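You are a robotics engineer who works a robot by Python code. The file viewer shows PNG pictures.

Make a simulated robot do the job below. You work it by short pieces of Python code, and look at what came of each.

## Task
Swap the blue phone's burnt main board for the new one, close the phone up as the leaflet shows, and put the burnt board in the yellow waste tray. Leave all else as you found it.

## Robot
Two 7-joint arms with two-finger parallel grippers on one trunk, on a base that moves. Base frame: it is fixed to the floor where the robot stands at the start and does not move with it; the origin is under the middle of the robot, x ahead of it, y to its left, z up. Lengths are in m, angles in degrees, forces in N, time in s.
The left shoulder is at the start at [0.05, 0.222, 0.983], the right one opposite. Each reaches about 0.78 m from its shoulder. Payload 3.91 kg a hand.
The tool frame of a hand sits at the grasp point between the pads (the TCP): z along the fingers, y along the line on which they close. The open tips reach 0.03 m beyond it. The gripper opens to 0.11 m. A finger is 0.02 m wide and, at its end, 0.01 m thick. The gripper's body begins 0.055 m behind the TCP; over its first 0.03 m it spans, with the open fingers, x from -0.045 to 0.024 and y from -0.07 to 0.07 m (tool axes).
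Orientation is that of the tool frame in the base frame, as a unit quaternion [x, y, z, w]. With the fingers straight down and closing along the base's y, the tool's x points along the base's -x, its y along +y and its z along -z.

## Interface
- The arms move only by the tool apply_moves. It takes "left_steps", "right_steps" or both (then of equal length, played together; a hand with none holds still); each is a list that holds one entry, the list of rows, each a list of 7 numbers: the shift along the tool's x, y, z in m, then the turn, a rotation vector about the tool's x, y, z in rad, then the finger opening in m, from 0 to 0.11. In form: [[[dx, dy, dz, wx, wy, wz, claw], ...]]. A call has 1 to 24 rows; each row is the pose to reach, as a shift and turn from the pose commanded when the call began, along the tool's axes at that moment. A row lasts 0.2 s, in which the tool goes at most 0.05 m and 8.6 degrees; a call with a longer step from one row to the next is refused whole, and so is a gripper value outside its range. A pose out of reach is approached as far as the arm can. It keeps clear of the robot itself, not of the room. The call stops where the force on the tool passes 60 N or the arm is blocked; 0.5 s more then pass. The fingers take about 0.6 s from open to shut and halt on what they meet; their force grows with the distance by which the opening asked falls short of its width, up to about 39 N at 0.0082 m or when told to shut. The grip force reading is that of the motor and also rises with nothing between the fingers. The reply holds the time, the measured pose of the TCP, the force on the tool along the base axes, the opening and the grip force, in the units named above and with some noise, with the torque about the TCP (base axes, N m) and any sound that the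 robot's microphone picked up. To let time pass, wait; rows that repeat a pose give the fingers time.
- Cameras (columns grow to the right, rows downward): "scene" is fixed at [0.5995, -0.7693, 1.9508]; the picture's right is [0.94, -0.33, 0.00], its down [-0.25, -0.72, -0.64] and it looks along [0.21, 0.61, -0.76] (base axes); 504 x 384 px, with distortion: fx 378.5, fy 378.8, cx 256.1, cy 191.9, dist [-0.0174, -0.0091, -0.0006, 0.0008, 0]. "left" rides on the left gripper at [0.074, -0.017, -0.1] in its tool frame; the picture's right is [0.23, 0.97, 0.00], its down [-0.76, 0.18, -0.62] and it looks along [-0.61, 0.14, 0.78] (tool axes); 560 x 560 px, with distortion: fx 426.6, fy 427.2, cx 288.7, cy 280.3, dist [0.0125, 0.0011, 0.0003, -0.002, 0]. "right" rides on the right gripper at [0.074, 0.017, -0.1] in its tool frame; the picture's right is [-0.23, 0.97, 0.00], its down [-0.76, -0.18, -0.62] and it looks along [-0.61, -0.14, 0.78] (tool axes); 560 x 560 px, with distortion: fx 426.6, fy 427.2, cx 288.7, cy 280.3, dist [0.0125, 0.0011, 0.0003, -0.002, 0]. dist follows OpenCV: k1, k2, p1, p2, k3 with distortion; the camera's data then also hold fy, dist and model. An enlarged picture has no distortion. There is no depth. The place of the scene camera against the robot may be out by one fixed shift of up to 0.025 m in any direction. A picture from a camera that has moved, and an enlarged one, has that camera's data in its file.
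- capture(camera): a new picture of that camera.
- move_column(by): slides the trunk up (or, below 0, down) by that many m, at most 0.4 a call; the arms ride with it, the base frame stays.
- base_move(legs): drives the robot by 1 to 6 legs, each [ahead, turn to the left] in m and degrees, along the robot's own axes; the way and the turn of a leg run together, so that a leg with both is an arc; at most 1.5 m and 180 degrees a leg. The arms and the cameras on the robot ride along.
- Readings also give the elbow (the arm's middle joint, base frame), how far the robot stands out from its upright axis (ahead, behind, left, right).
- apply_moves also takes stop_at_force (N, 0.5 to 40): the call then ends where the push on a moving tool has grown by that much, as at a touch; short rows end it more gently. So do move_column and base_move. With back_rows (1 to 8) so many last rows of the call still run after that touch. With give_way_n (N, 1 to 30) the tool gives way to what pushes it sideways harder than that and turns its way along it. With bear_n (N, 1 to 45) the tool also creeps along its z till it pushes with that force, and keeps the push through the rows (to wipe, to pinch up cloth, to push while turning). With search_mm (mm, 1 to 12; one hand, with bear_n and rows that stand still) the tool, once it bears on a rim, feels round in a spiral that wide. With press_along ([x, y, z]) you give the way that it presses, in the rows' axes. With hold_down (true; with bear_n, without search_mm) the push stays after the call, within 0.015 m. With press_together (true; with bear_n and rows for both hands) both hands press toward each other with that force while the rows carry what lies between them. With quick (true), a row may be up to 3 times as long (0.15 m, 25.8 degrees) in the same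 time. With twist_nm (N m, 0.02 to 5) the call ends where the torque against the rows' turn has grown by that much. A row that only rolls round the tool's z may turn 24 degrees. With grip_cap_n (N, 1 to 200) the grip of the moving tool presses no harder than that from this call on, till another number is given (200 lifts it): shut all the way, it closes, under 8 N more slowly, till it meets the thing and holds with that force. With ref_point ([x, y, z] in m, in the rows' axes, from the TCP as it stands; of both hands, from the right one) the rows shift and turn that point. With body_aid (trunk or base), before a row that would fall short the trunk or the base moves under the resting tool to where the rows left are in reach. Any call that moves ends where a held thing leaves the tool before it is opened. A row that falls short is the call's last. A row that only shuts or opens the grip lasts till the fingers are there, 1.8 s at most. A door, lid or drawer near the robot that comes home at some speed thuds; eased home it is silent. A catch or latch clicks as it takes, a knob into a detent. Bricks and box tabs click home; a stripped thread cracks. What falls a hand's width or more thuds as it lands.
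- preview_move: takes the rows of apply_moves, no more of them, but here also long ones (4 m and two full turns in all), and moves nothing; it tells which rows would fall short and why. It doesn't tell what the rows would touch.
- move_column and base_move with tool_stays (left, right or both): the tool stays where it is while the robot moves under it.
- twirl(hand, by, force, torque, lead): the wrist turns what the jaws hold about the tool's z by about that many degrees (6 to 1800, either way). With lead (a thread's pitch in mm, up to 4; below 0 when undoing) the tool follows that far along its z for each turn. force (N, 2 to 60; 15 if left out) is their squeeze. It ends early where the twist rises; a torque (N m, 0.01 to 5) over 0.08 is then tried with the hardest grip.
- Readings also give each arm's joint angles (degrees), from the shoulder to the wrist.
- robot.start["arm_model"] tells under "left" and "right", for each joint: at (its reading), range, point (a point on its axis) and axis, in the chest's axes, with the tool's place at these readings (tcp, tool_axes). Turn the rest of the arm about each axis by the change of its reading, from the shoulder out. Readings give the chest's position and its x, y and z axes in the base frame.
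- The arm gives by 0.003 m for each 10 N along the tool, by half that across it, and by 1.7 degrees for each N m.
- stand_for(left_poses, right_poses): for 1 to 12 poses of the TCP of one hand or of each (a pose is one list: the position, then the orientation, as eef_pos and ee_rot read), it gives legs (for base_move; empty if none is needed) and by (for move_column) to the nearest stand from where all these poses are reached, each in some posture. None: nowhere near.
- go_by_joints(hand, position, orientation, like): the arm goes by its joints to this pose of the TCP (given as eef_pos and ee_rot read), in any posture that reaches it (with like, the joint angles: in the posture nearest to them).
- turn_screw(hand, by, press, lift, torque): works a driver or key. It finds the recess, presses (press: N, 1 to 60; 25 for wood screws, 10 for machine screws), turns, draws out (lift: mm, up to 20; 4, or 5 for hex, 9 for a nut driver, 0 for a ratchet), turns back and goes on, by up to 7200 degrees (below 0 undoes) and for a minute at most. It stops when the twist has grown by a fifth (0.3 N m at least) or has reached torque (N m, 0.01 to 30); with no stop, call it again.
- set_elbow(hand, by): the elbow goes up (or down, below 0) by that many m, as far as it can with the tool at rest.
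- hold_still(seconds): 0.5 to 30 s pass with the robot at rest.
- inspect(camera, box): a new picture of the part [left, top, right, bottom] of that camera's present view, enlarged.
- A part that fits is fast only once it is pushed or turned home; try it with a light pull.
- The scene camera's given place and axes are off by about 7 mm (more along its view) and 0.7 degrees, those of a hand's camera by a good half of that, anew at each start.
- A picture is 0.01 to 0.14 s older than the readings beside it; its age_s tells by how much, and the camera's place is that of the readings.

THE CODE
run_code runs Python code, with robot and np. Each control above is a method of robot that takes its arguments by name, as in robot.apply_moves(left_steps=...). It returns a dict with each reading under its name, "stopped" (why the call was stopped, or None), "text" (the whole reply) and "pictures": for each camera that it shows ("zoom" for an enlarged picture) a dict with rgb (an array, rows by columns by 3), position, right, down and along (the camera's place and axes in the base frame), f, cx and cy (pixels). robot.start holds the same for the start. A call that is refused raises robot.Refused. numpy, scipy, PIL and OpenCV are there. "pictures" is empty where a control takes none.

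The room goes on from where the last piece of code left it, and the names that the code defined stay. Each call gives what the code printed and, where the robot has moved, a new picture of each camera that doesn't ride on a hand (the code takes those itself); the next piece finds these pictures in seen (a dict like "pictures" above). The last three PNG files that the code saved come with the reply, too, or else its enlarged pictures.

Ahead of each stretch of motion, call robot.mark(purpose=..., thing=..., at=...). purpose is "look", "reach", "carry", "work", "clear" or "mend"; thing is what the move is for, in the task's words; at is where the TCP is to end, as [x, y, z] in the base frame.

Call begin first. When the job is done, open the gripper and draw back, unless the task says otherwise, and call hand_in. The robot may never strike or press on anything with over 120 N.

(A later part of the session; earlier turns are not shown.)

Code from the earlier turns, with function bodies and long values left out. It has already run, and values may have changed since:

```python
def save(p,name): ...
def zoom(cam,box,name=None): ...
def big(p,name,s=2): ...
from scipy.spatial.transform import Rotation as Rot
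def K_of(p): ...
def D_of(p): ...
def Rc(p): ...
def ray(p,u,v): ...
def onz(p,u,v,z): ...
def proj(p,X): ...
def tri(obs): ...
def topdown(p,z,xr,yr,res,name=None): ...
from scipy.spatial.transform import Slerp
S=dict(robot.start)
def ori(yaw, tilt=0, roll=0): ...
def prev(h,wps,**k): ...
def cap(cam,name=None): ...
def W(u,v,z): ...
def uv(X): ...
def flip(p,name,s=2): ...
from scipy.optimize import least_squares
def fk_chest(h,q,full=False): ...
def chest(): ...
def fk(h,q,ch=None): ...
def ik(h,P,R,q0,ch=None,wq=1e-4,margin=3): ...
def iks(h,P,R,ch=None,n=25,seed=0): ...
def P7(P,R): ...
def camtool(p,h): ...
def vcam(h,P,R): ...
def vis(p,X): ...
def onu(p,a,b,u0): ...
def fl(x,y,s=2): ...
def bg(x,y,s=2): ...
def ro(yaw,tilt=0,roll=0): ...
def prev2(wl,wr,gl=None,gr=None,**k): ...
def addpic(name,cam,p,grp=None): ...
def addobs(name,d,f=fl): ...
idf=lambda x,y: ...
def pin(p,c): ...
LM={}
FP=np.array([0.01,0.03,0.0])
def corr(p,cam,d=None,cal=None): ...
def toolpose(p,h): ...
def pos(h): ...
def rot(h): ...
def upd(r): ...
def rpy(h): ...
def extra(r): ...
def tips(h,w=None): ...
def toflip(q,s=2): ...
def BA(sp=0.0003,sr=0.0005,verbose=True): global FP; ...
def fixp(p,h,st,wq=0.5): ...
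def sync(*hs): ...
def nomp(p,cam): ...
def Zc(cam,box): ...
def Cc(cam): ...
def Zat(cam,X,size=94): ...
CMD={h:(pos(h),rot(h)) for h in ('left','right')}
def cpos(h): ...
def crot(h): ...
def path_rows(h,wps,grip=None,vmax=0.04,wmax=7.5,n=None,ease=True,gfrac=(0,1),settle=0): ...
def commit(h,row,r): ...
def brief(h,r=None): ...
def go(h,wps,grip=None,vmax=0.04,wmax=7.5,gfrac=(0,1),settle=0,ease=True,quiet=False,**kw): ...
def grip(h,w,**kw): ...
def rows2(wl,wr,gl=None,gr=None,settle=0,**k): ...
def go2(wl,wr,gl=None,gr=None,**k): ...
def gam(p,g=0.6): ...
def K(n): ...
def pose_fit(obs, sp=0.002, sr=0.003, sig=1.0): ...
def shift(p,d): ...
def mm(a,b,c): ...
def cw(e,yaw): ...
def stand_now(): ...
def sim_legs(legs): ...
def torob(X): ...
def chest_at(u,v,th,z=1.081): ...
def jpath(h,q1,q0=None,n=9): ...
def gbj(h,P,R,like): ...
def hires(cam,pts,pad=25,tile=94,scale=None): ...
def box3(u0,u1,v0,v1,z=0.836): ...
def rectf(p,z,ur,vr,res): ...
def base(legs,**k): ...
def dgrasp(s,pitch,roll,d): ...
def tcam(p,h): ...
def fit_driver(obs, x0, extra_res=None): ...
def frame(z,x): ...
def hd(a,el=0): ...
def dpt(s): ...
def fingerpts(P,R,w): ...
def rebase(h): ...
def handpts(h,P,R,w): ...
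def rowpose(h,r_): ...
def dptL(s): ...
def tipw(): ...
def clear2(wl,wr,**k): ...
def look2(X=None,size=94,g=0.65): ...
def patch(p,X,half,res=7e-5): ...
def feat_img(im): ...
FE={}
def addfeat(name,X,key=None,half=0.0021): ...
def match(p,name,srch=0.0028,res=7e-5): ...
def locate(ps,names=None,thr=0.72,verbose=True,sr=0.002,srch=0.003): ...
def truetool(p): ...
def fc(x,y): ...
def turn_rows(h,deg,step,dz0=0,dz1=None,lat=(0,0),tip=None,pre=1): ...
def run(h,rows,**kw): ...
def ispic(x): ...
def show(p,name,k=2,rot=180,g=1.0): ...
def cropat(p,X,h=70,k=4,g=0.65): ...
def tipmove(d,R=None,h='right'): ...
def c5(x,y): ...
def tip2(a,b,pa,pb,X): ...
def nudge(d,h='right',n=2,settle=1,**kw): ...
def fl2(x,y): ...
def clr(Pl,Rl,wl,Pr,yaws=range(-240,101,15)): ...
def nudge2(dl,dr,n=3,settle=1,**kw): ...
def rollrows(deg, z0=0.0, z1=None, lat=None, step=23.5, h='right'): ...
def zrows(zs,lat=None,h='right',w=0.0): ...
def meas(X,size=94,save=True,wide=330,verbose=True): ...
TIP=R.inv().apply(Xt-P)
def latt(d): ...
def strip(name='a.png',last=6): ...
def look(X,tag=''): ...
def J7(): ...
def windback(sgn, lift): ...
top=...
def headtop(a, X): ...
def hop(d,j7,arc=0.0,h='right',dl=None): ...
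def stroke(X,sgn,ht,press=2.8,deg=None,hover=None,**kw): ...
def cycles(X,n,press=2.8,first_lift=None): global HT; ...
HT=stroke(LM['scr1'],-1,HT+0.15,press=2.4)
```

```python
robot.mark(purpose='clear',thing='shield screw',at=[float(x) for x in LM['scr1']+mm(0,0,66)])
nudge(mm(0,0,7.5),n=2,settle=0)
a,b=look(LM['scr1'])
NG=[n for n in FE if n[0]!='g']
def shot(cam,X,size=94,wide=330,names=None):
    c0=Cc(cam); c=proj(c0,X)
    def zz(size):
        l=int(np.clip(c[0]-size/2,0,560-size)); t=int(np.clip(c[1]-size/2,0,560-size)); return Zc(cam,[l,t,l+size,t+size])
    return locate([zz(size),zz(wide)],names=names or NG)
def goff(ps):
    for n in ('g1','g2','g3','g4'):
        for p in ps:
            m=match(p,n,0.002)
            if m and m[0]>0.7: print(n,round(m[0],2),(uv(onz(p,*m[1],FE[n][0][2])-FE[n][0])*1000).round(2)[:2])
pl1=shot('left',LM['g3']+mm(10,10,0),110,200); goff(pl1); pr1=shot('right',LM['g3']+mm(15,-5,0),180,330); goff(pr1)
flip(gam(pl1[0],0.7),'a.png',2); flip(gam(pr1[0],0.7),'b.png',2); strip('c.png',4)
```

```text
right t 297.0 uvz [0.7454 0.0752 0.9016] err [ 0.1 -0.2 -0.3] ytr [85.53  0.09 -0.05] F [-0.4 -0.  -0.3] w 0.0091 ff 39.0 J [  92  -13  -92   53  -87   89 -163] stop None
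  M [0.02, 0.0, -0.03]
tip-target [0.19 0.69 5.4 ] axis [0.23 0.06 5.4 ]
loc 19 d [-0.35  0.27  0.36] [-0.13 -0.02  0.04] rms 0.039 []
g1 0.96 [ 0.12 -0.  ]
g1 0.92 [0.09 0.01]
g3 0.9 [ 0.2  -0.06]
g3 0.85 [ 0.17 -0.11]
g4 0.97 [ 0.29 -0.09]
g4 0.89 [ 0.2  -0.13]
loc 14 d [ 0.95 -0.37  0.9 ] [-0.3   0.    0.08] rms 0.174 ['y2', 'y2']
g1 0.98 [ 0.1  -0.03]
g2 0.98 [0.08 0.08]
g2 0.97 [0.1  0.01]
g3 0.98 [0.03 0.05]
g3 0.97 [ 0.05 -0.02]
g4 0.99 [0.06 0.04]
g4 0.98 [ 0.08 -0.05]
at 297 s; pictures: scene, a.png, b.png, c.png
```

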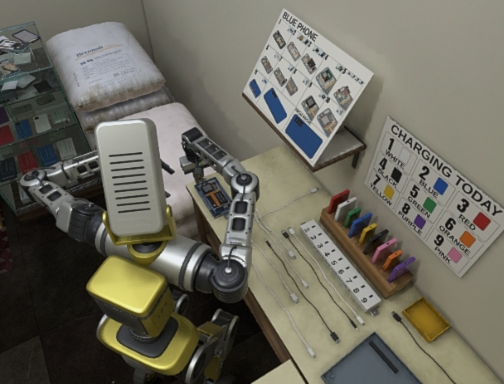

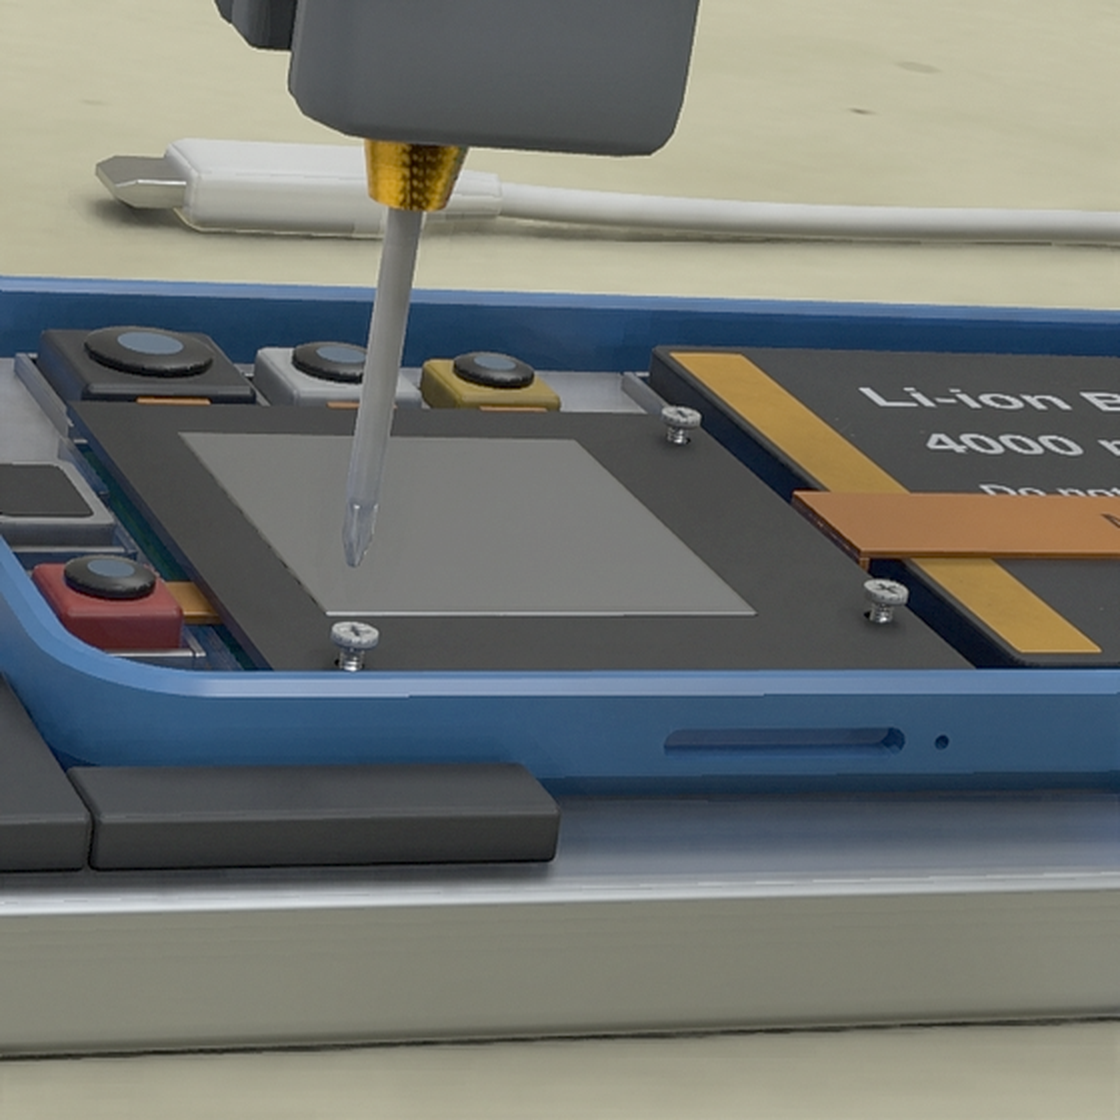

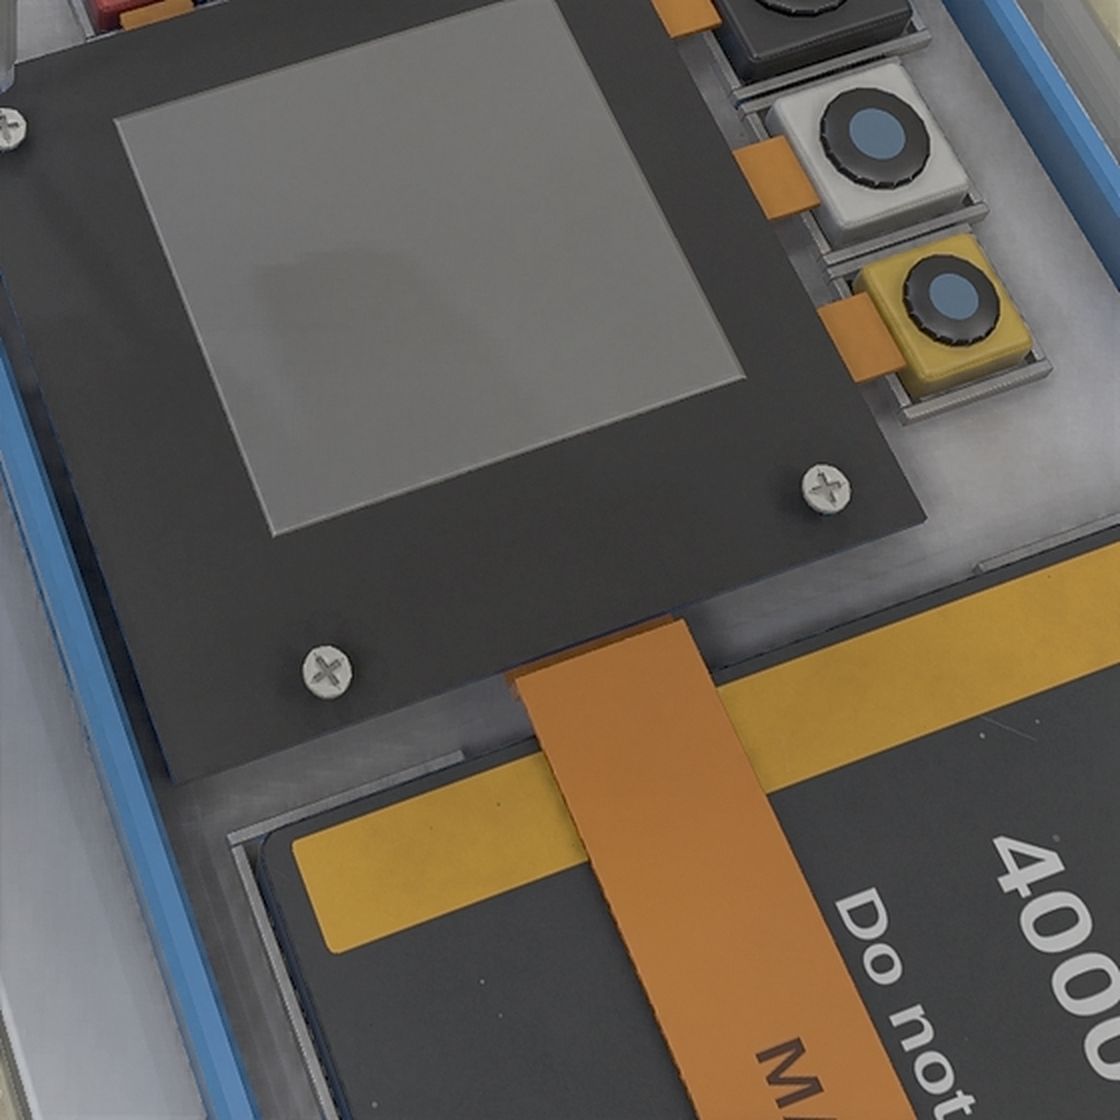

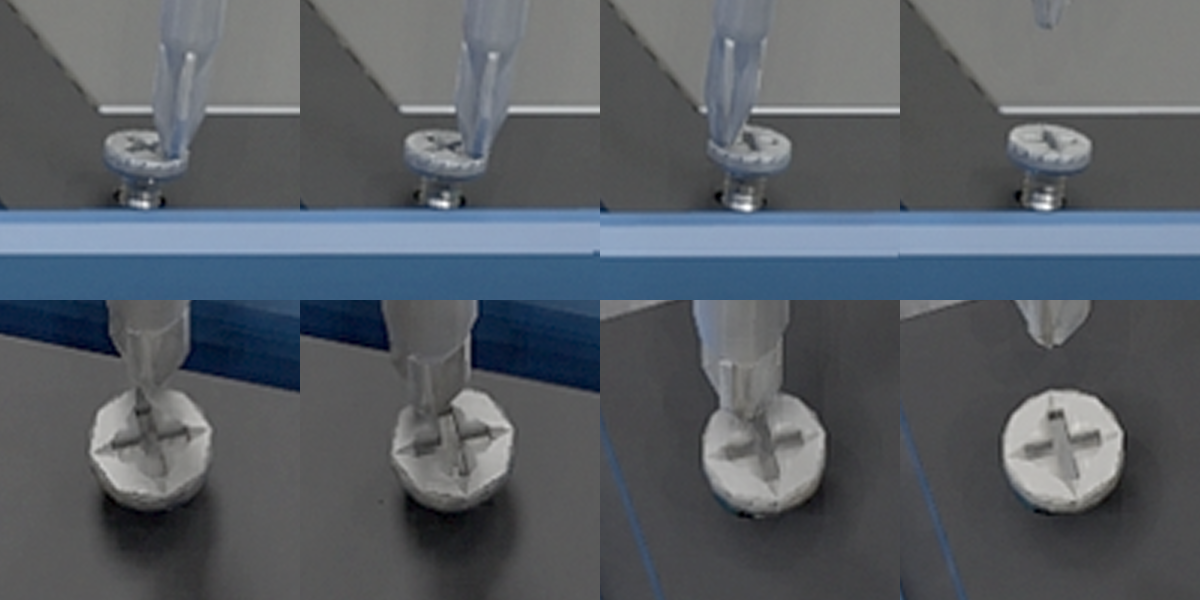

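```python
def Wm(u,v,z): return W(u/1000,v/1000,z/1000)
TG=Wm(768,81.6,838.5)
cur=LM['scr1']+mm(*b['axis'])
robot.mark(purpose='reach',thing='shield',at=[float(x) for x in TG+mm(0,0,59)])
hop(TG-cur,J7()+85,arc=1.0)
a,b=meas(Wm(768,80,836.65))
```

```text
right t 299.6 uvz [0.7679 0.0823 0.8974] err [ 0.7 -0.5 -0.1] ytr [ 0.59  0.1  -0.02] F [-0.5  0.2  0.3] w 0.0091 ff 38.8 J [ 92 -14 -94  46 -86  88 -83] stop None
  M [-0.01, 0.0, 0.0]
loc 13 d [-0.52  0.16  0.12] [-0.09 -0.08  0.08] rms 0.033 []
loc 14 d [-0.4 -0.8 -0.2] [0.02 0.03 0.23] rms 0.038 []
tip-target [0.23 1.97 1.36] axis [-0.4   1.88  1.36]
at 300 s; pictures: scene, a.png, b.png
```

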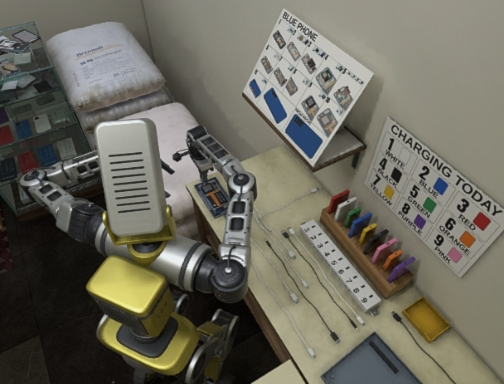

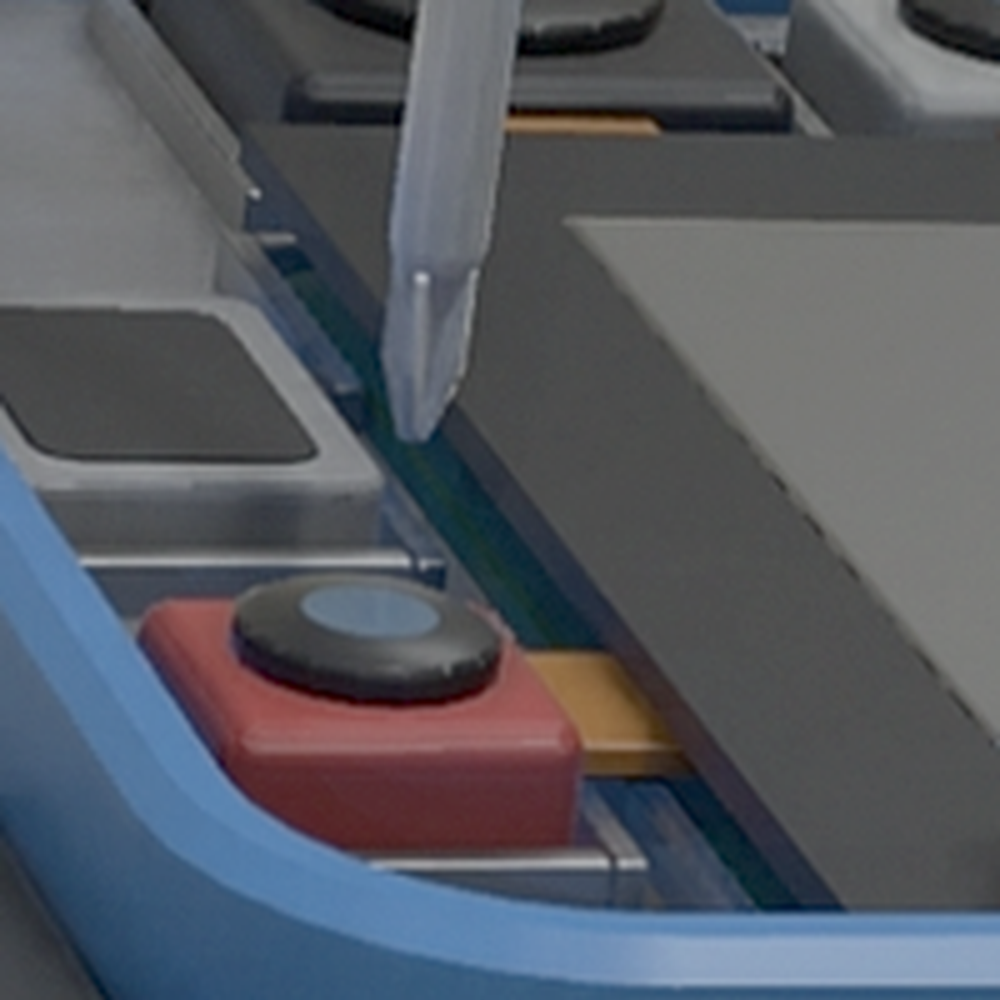

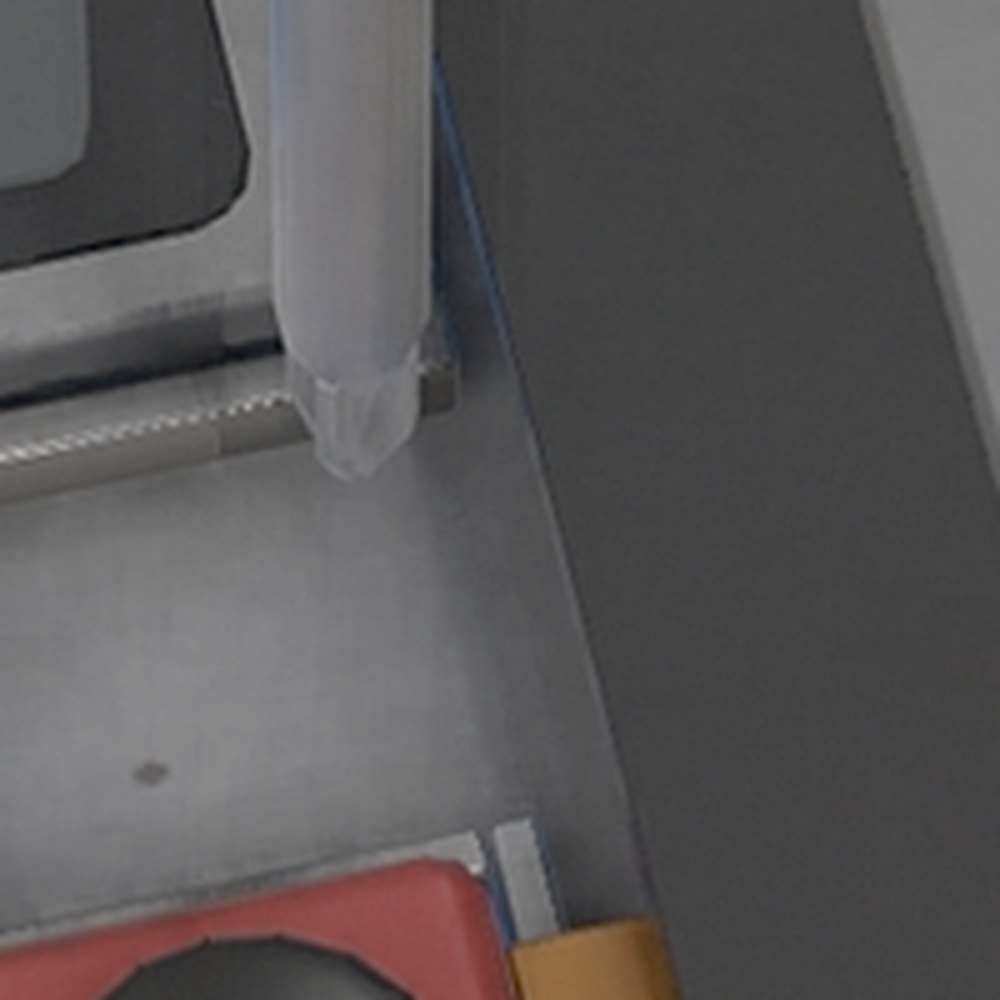

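```python
robot.mark(purpose='work',thing='shield',at=[float(x) for x in Wm(768,79.5,893.8)])
p0,r0=CMD['right']
ds=[mm(0,0,-1.7),mm(0,-0.3,-3.3),mm(0,-1.2,-3.3),mm(0,-2.0,-3.3),mm(0,-2.7,-3.3),mm(0,-3.3,-3.3)]
rows=[[float(x) for x in np.r_[r0.inv().apply(d),0,0,0,0.0]] for d in ds]
run('right',rows+[rows[-1]]*2,stop_at_force=5)
a,b=meas(Wm(768,80,836.65))
pl1=shot('left',LM['g3']+mm(10,10,0),110,200); goff(pl1); pr1=shot('right',LM['g3']+mm(15,10,0),180,400); goff(pr1)
```

```text
right t 301.4 uvz [0.7687 0.0794 0.8951] err [ 1.5 -0.1  0.9] ytr [0.77 0.13 0.14] F [-0.2  0.2  0. ] w 0.0091 ff 38.5 J [ 92 -13 -94  48 -86  88 -83] stop None
  > left_mean force: [-0.22, 0.04, -0.07]
  > right_mean force: [-0.7, 0.77, -0.48]
  M [0.04, 0.03, -0.02]
loc 11 d [ 2.04 -2.42 -1.47] [ 0.17 -0.17  0.46] rms 0.085 ['g4', 'g3', 'g4']
loc 13 d [-0.47  0.35 -1.11] [-0.2  -0.07  0.02] rms 0.216 ['e1', 'e3', 'g2', 'y3', 'e1', 'g2', 'g3']
tip-target [ 1.08 -0.53 -1.7 ] axis [ 0.45 -0.62 -1.71]
loc 19 d [-0.38  1.04  0.42] [-0.16 -0.    0.02] rms 0.055 []
g2 0.7 [ 0.17 -0.6 ]
g3 0.9 [ 0.77 -0.96]
g4 0.96 [ 0.36 -1.02]
g4 0.92 [ 0.33 -1.04]
loc 18 d [-0.05 -0.78 -1.45] [-0.06  0.03  0.2 ] rms 0.075 ['e1', 'e3', 'e1']
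g2 0.97 [ 0.57 -0.78]
g2 0.95 [ 0.44 -0.82]
g3 0.98 [ 0.4  -0.67]
g3 0.95 [ 0.28 -0.74]
g4 0.98 [ 0.19 -0.86]
g4 0.97 [ 0.12 -0.94]
at 302 s; pictures: scene, a.png, b.png
```

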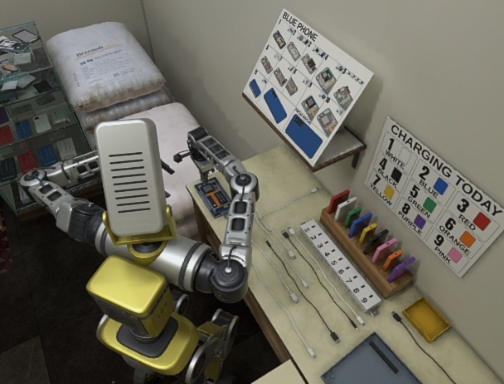

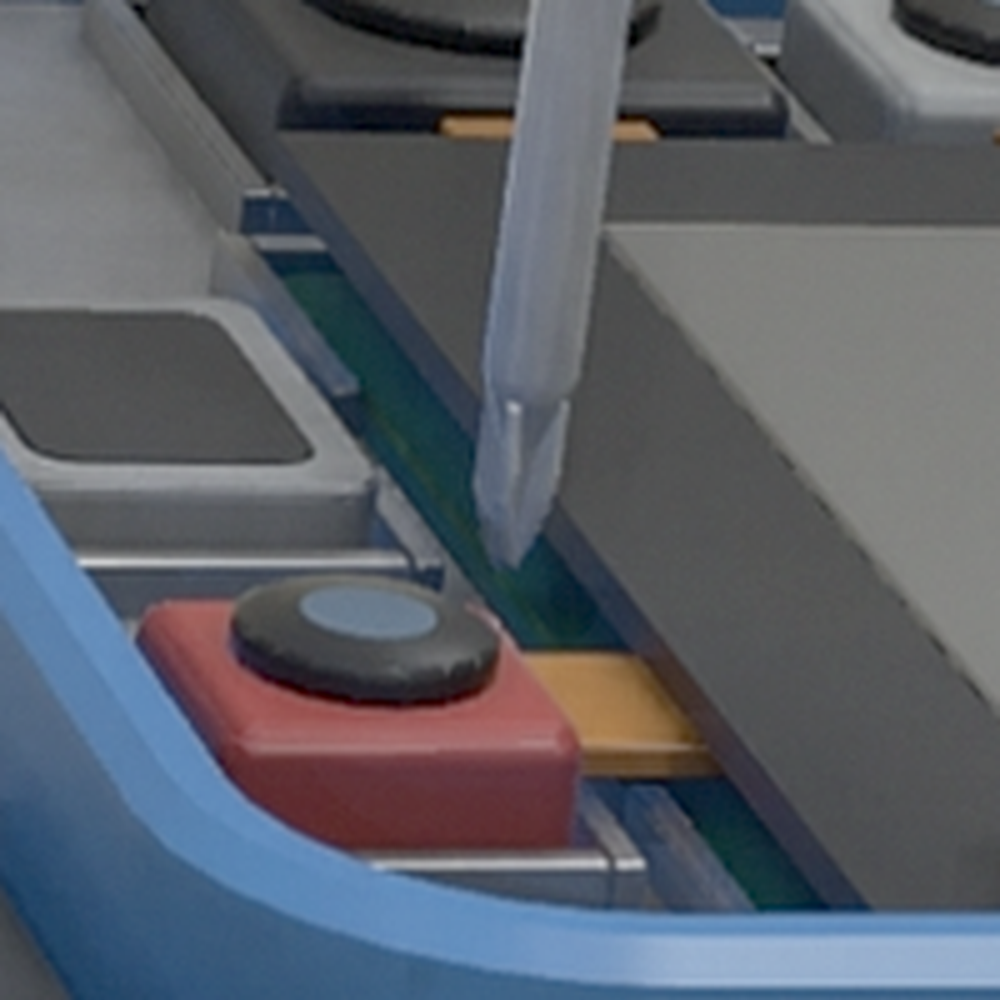

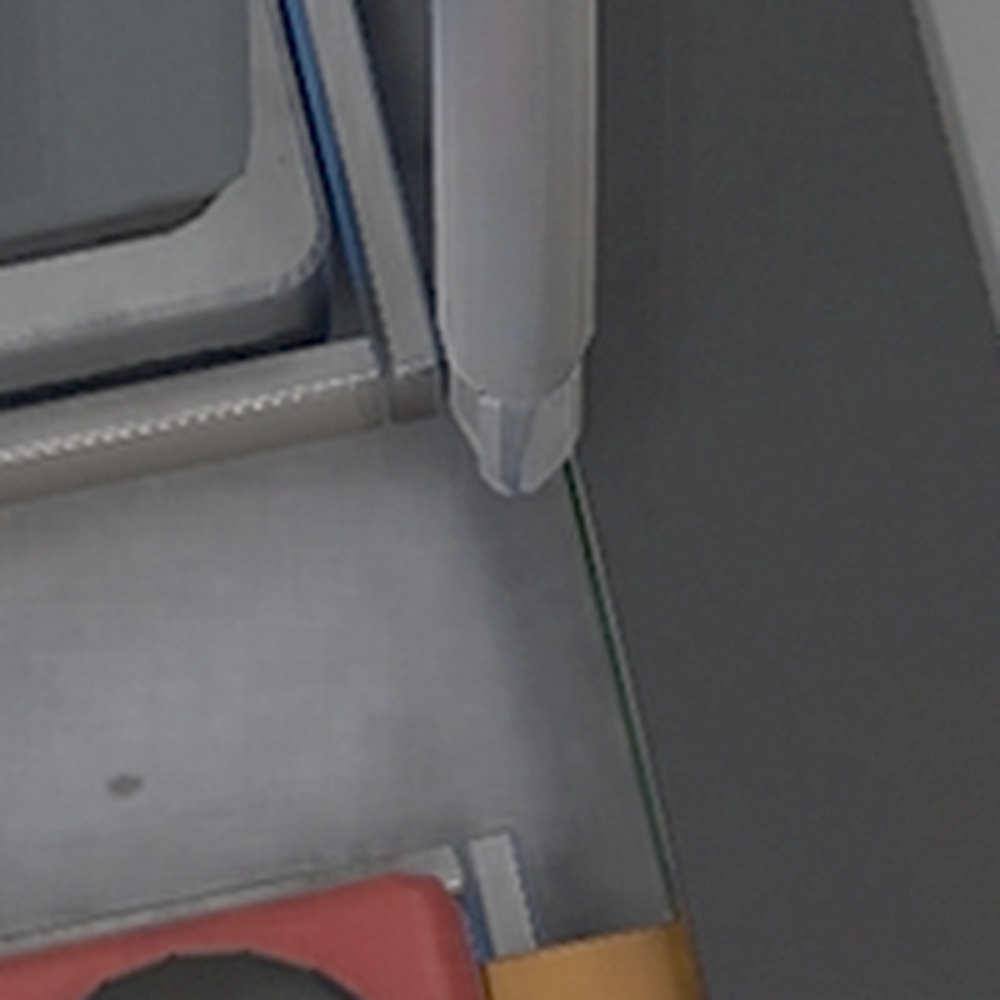

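```python
FG={k:FE.pop(k) for k in ('g1','g2','g3','g4')}
def match_g(p,n,srch=0.003):
    FE[n]=FG[n]
    try: return match(p,n,srch)
    finally: FE.pop(n)
def goff(ps,dz=0):
    o={}
    for n in FG:
        for p in ps:
            m=match_g(p,n,0.0035)
            if m and m[0]>0.75: o.setdefault(n,[]).append((uv(onz(p,*m[1],FG[n][0][2]+dz)-FG[n][0])*1000).round(2)[:2].tolist())
    print(o); return o
ps_=Cc('scene'); top(ps_,0.8195,[0.68,1.2],[-0.35,0.2],0.0005,'a.png',0.05,1.2)
top(pr1[1],0.822,[0.70,1.0],[-0.12,0.16],0.0003,'b.png',0.02,1.4)
```

```text
at 302 s; pictures: a.png, b.png
```

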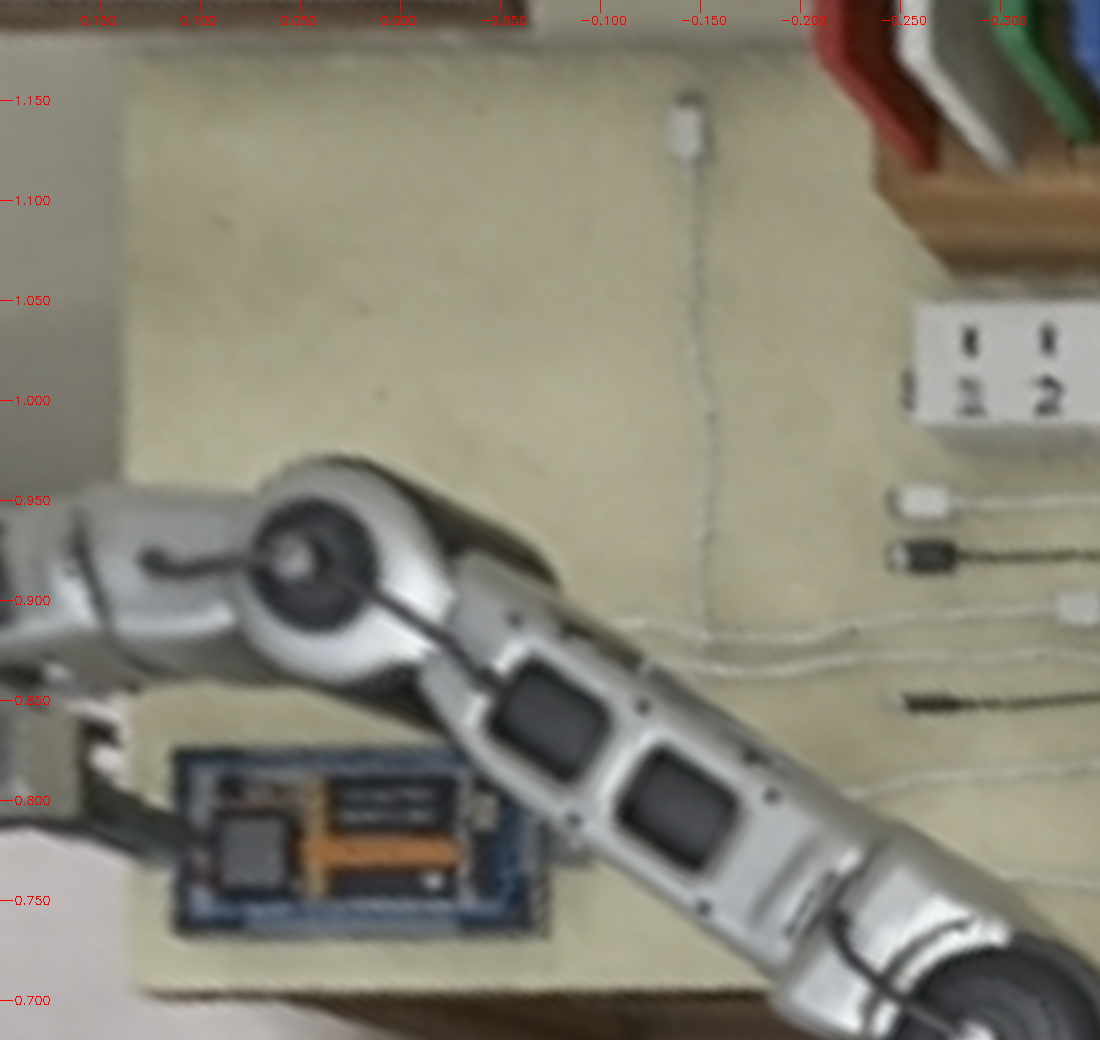

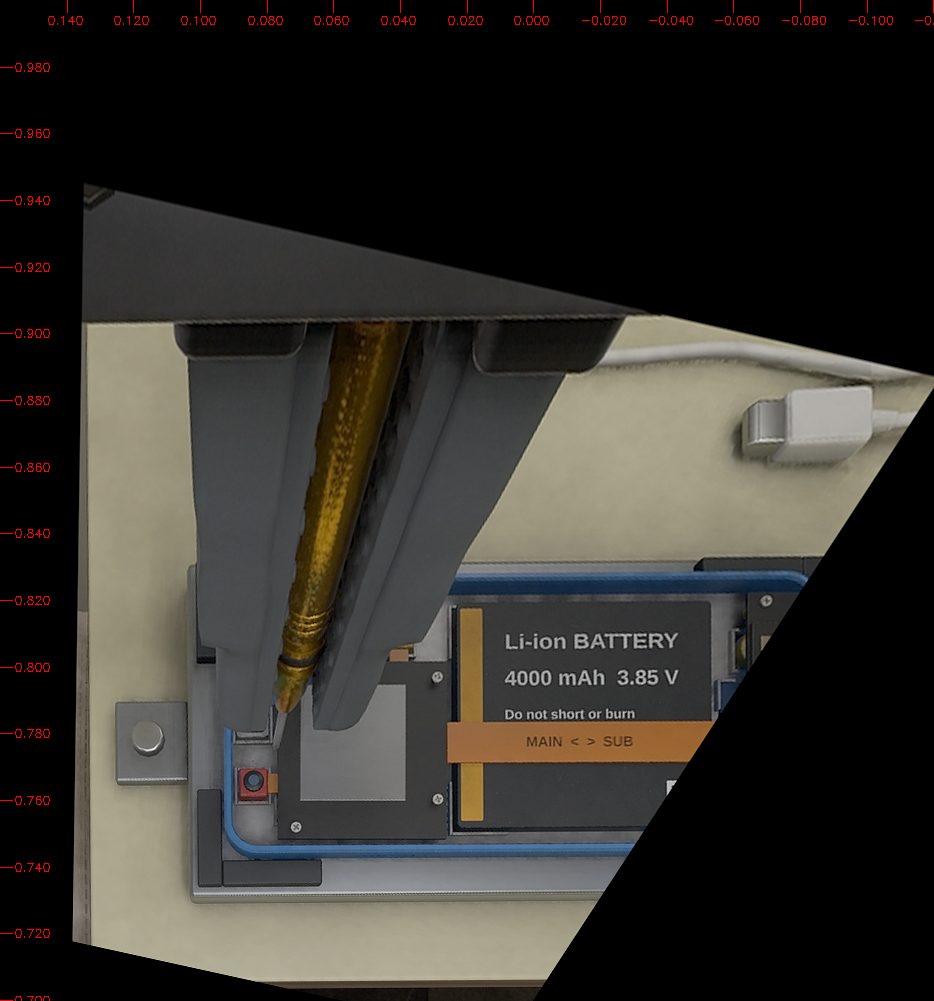

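```python
def track(h,wps,q=None,start=None,n=8,ch=None,verbose=True):
    q=np.array(S[h+'_joint angles'] if q is None else q,float); P0,R0=start or CMD[h]; out=[]
    for P,R in wps:
        sl=Slerp([0,1],Rot.concatenate([R0,R])); em=0
        for t in np.linspace(0,1,n+1)[1:]:
            q,e=ik(h,P0+(P-P0)*t,sl(t),q,ch); em=max(em,e)
        P0,R0=P,R; _,_,pts=fk(h,q,ch); out.append(q)
        if verbose: print(h,uv(P).round(3),'J',q.round().astype(int),'err',round(em,3),'elb',uv(pts[3]).round(2),'wr',uv(pts[5]).round(2))
    return out
CB=W(0.80,-0.01,0.965)
for yw in (-30,-50):
    Rl=ro(yw,90); Pl=CB-Rl.apply([0,0,0.0255])
    track('left',[(Pl-Rl.apply([0,0,0.04]),Rl),(Pl,Rl),(W(0.86,0.07,0.93),ro(-70,20)),(W(0.925,0.065,0.851),ro(-90))])
track('right',[(CB+mm(0,0,47),ro(yr)) for yr in (0,)]+[(W(0.82,-0.12,1.06),ro(0)),(W(0.80,-0.28,1.0),ro(0))])
```

```text
left [0.743 0.023 0.965] J [ 27  51 -38 118 118 -24 -58] err 0.0 elb [0.3  0.15 0.91] wr [0.58 0.12 0.97]
left [0.778 0.003 0.965] J [ 36  46 -47 115 110 -20 -51] err 0.0 elb [0.33 0.15 0.91] wr [0.61 0.1  0.96]
left [0.86 0.07 0.93] J [ 86  13 -75  53  96 -91 -66] err 0.0 elb [0.55 0.12 1.07] wr [0.84 0.13 1.11]
left [0.925 0.065 0.851] J [  85  -18  -87    8   84  -83 -101] err 0.072 elb [ 0.63 -0.01  1.06] wr [0.91 0.06 1.04]
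left [0.758 0.04  0.965] J [ 37  41 -37  97 134 -55 -73] err 0.0 elb [0.36 0.15 0.91] wr [0.64 0.19 0.97]
left [0.784 0.01  0.965] J [ 40  37 -41  97 130 -51 -71] err 0.0 elb [0.38 0.14 0.9 ] wr [0.66 0.16 0.97]
left [0.86 0.07 0.93] J [ 85  13 -74  53  96 -92 -66] err 0.0 elb [0.55 0.12 1.07] wr [0.84 0.13 1.11]
left [0.925 0.065 0.851] J [  85  -18  -86    8   84  -83 -101] err 0.072 elb [ 0.63 -0.01  1.06] wr [0.91 0.06 1.04]
right [ 0.8   -0.01   1.012] J [104   7 -86  74 -78  99 -75] err 0.0 elb [ 0.85 -0.29  1.15] wr [ 0.8  -0.01  1.2 ]
right [ 0.82 -0.12  1.06] J [108  27 -82  96 -72 104 -72] err 0.0 elb [ 0.89 -0.39  1.17] wr [ 0.82 -0.12  1.25]
right [ 0.8  -0.28  1.  ] J [104  59 -80 132 -70 101 -68] err 0.0 elb [ 0.89 -0.55  1.13] wr [ 0.8  -0.28  1.19]
at 302 s; pictures: none, as the robot has not moved
```

```python
CB=W(0.80,-0.01,0.965)
RHO=ro(-75); PHO=CB+mm(0,0,13)-RHO.apply(TIP)-mm(0,0,26)   # tip 13 mm under the left hand's axis
PHO=CB-mm(0,0,12)-RHO.apply(TIP)
RLH=ro(-30,90); PLH=CB-RLH.apply([0,0,0.0255])
wr=[(cpos('right')+mm(0,0.8,1.0),crot('right'),0.003),(cpos('right')+mm(0,0.8,14),crot('right'),0.013),(cpos('right')+mm(15,-35,75),ro(-35)),(PHO,RHO)]
wl=[(cpos('left')+mm(5,-10,25),ro(-30,52)),(W(0.68,0.065,0.958),ro(-30,78)),(PLH-RLH.apply([0,0,0.022]),RLH)]
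clear2(wl,wr,gl=0.02); prev2(wl,wr,gl=0.02)
a_,b_=rows2(wl,wr,0.02)
for ra in a_:
    Pl,Rl=rowpose('left',ra); H_=handpts('left',Pl,Rl,ra[6]); Hu=np.array([uv(x) for x in H_]); m=(Hu[:,0]>0.70)&(Hu[:,1]<0.14)
    print(round(Hu[m,2].min(),3) if m.any() else None,end=' ')
```

```text
[(0.048, 0.877), (0.052, 0.888), (0.061, 0.898), (0.072, 0.9), (0.08, 0.897), (0.086, 0.894), (0.078, 0.89), (0.068, 0.885), (0.054, 0.882), (0.034, 0.878), (0.017, 0.875), (0.011, 0.873)]
12 every row is in reach
None None None None None 0.937 0.936 0.942 0.947 0.944 0.942 0.941
at 302 s; pictures: scene
```

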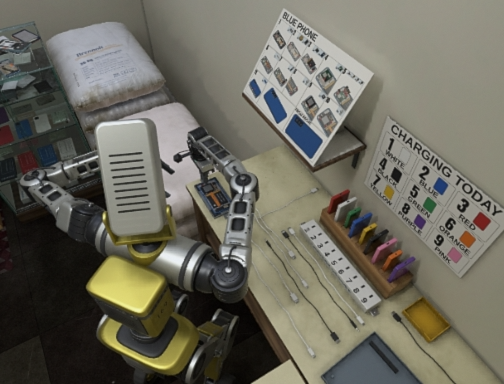

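```python
robot.mark(purpose='carry',thing='screwdriver',at=[float(x) for x in PHO])
go2(wl,wr,gl=0.02)
pl_=Zat('left',CB,200); pr_=Zat('right',CB,200); flip(gam(pl_,0.7),'a.png',2); flip(gam(pr_,0.7),'b.png',2)
```

```text
left t 304.7 uvz [0.7604 0.0092 0.9662] err [ 1.5 -4.6  1.2] ytr [-29.95  90.1    0.29] F [0.  0.7 0. ] w 0.0193 ff 0.1 J [ 38  52 -51 117 124 -16 -62] stop None
right t 304.7 uvz [ 0.8015 -0.0096  1.0123] err [ 1.8 -0.1  0.1] ytr [-74.95  -0.31  -0.12] F [ 0.3 -0.4 -0.8] w 0.0091 ff 39.0 J [106   7 -90  74 -75  96  -1] stop None
at 305 s; pictures: scene, a.png, b.png
```

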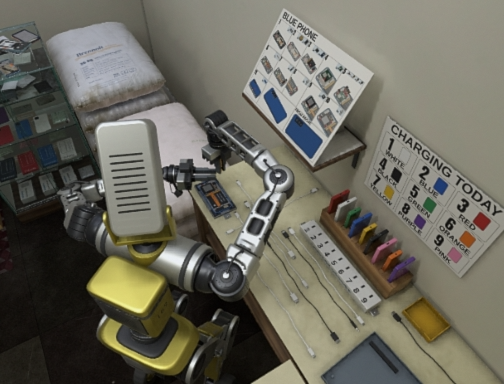

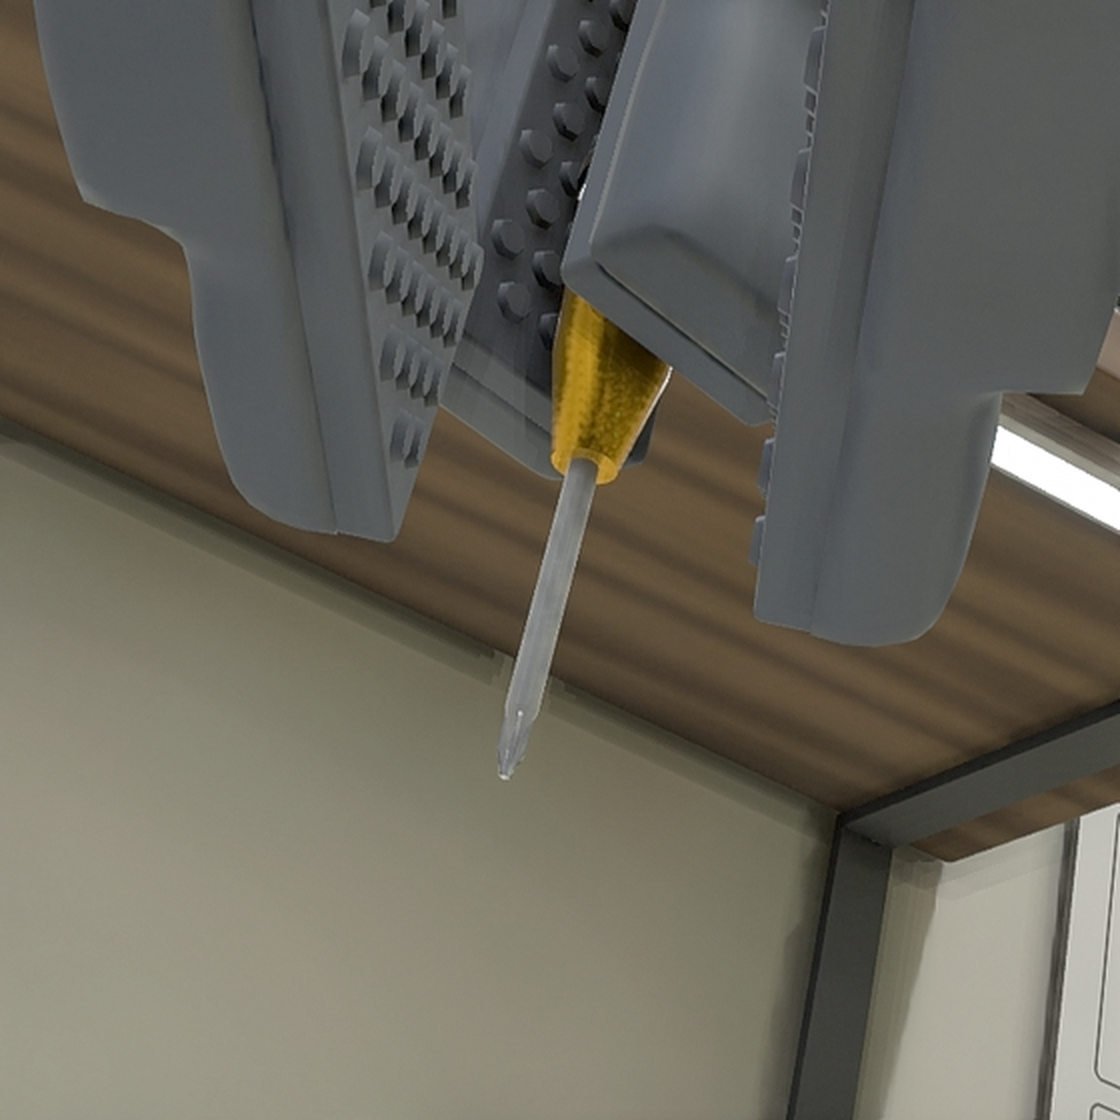

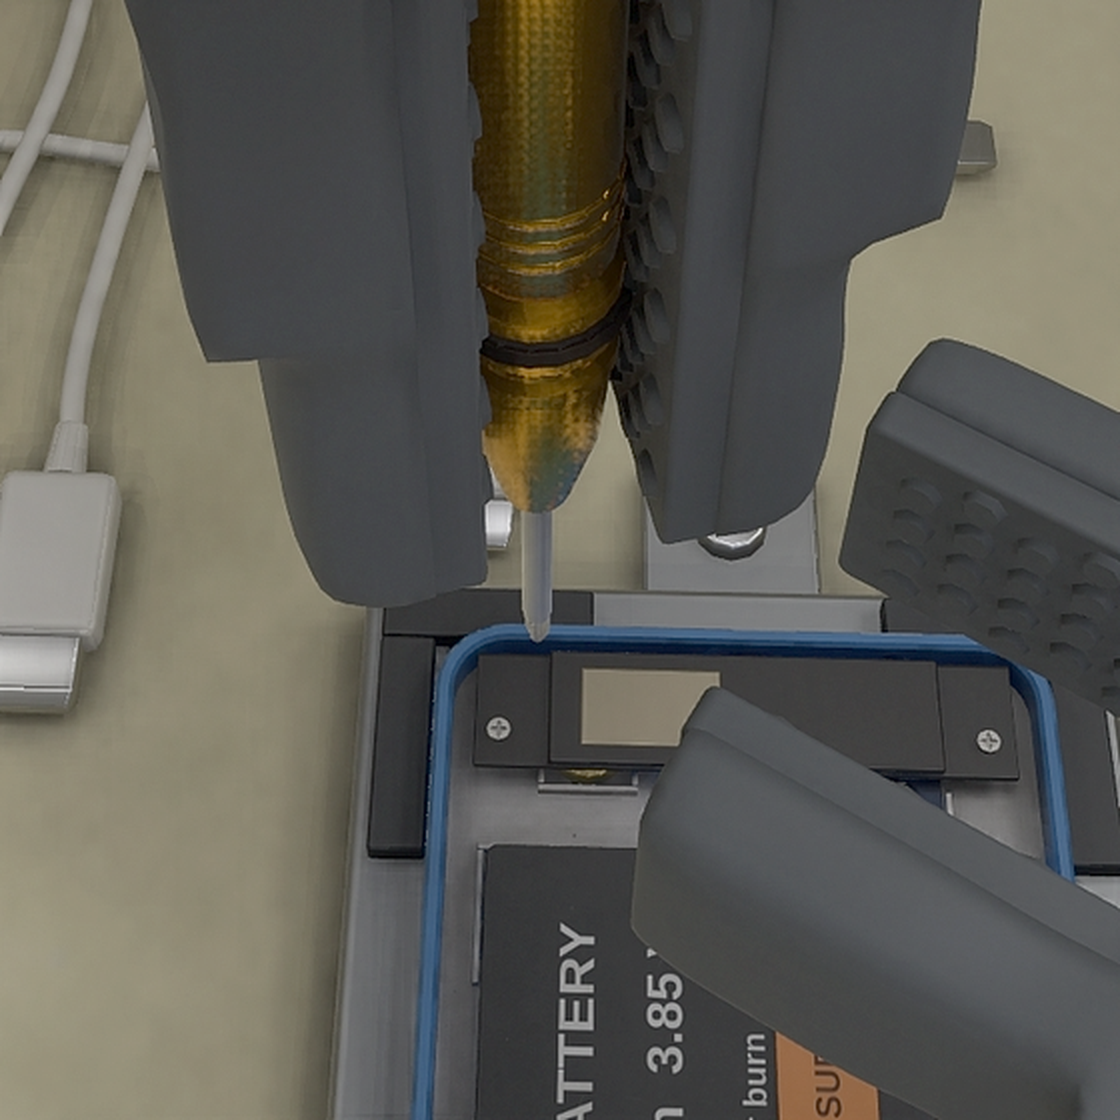

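```python
rebase('left'); rebase('right')
Pl,Rl=truetool(pl_); Pr,Rr=truetool(pr_)
print('kin',(Rl.inv().apply(Pr+Rr.apply(TIP)-Pl)*1000).round(1))
o,d1=ray(pl_,*fl2(504,778)); _,d2=ray(pl_,*fl2(585,466)); ax=-Rr.apply([0,0,1])
t=np.linalg.lstsq(np.c_[-d1,d2],ax*0.0217,rcond=None); print('by length',(Rl.inv().apply(o+d1*t[0][0]-Pl)*1000).round(1))
tt=(Pr+Rr.apply(TIP)-o)@d1; print('ray+kin',(Rl.inv().apply(o+d1*tt-Pl)*1000).round(1))
print(FP,[np.round(559.5*2-2*proj(pr_,x)).tolist() for x in tips('left')])
```

```text
kin [13.2  4.  45.2]
by length [17.5  2.2 40.8]
ray+kin [15.4  2.9 46.2]
[0.0096 0.0295 0.0009] [[682.0, 800.0], [698.0, 673.0], [825.0, 564.0], [853.0, 424.0]]
at 305 s; pictures: none, as the robot has not moved
```

```python
def f_(t):
    q=dict(pl_); q['position']=pl_['position']+t
    T=Pr+Rr.apply(TIP); r=list((proj(q,T)-fl2(504,778))/2)
    tp=[Pl+t+Rl.apply([sx*FP[0],sy*(S['left_grip_width']/2+FP[2]),FP[1]]) for sy in (1,-1) for sx in (1,-1)]
    for i,px in ((1,(712,690)),(2,(843,570)),(3,(880,402))): r+=list((proj(pr_,tp[i])-fl2(*px))/4)
    return np.r_[r,t/0.003]
s=least_squares(f_,np.zeros(3),x_scale=1e-3); e=Rl.inv().apply(Pr+Rr.apply(TIP)-Pl-s.x)*1000; print(s.x*1000,s.fun.round(1),e.round(1))
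d=Rl.apply((e-np.array([11.3,0,25.3]))/1000); print(uv(d)*1000)
robot.mark(purpose='reach',thing='screwdriver',at=[float(x) for x in cpos('left')+d])
go('left',[(cpos('left')+d,crot('left'),0.008)],grip=0.012)
pl_=Zat('left',CB,130); pr_=Zat('right',CB,130); flip(gam(pl_,0.7),'a.png',2); flip(gam(pr_,0.7),'b.png',2)
```

```text
[-1.1563  1.2698  2.1089] [ 0.7 -0.2 -0.4  1.2  0.3  0.3  1.1 -3.  -0.4  0.4  0.7] [15.3  3.1 46.7]
[20.0951 -7.9285 -3.9065]
left t 305.9 uvz [0.7796 0.0036 0.9618] err [-0.9  2.3 -0.5] ytr [-29.89  90.19   0.28] F [-0.1 -0.1  0.3] w 0.0118 ff 0.3 J [ 41  49 -55 114 121 -15 -60] stop None
at 306 s; pictures: scene, a.png, b.png
```

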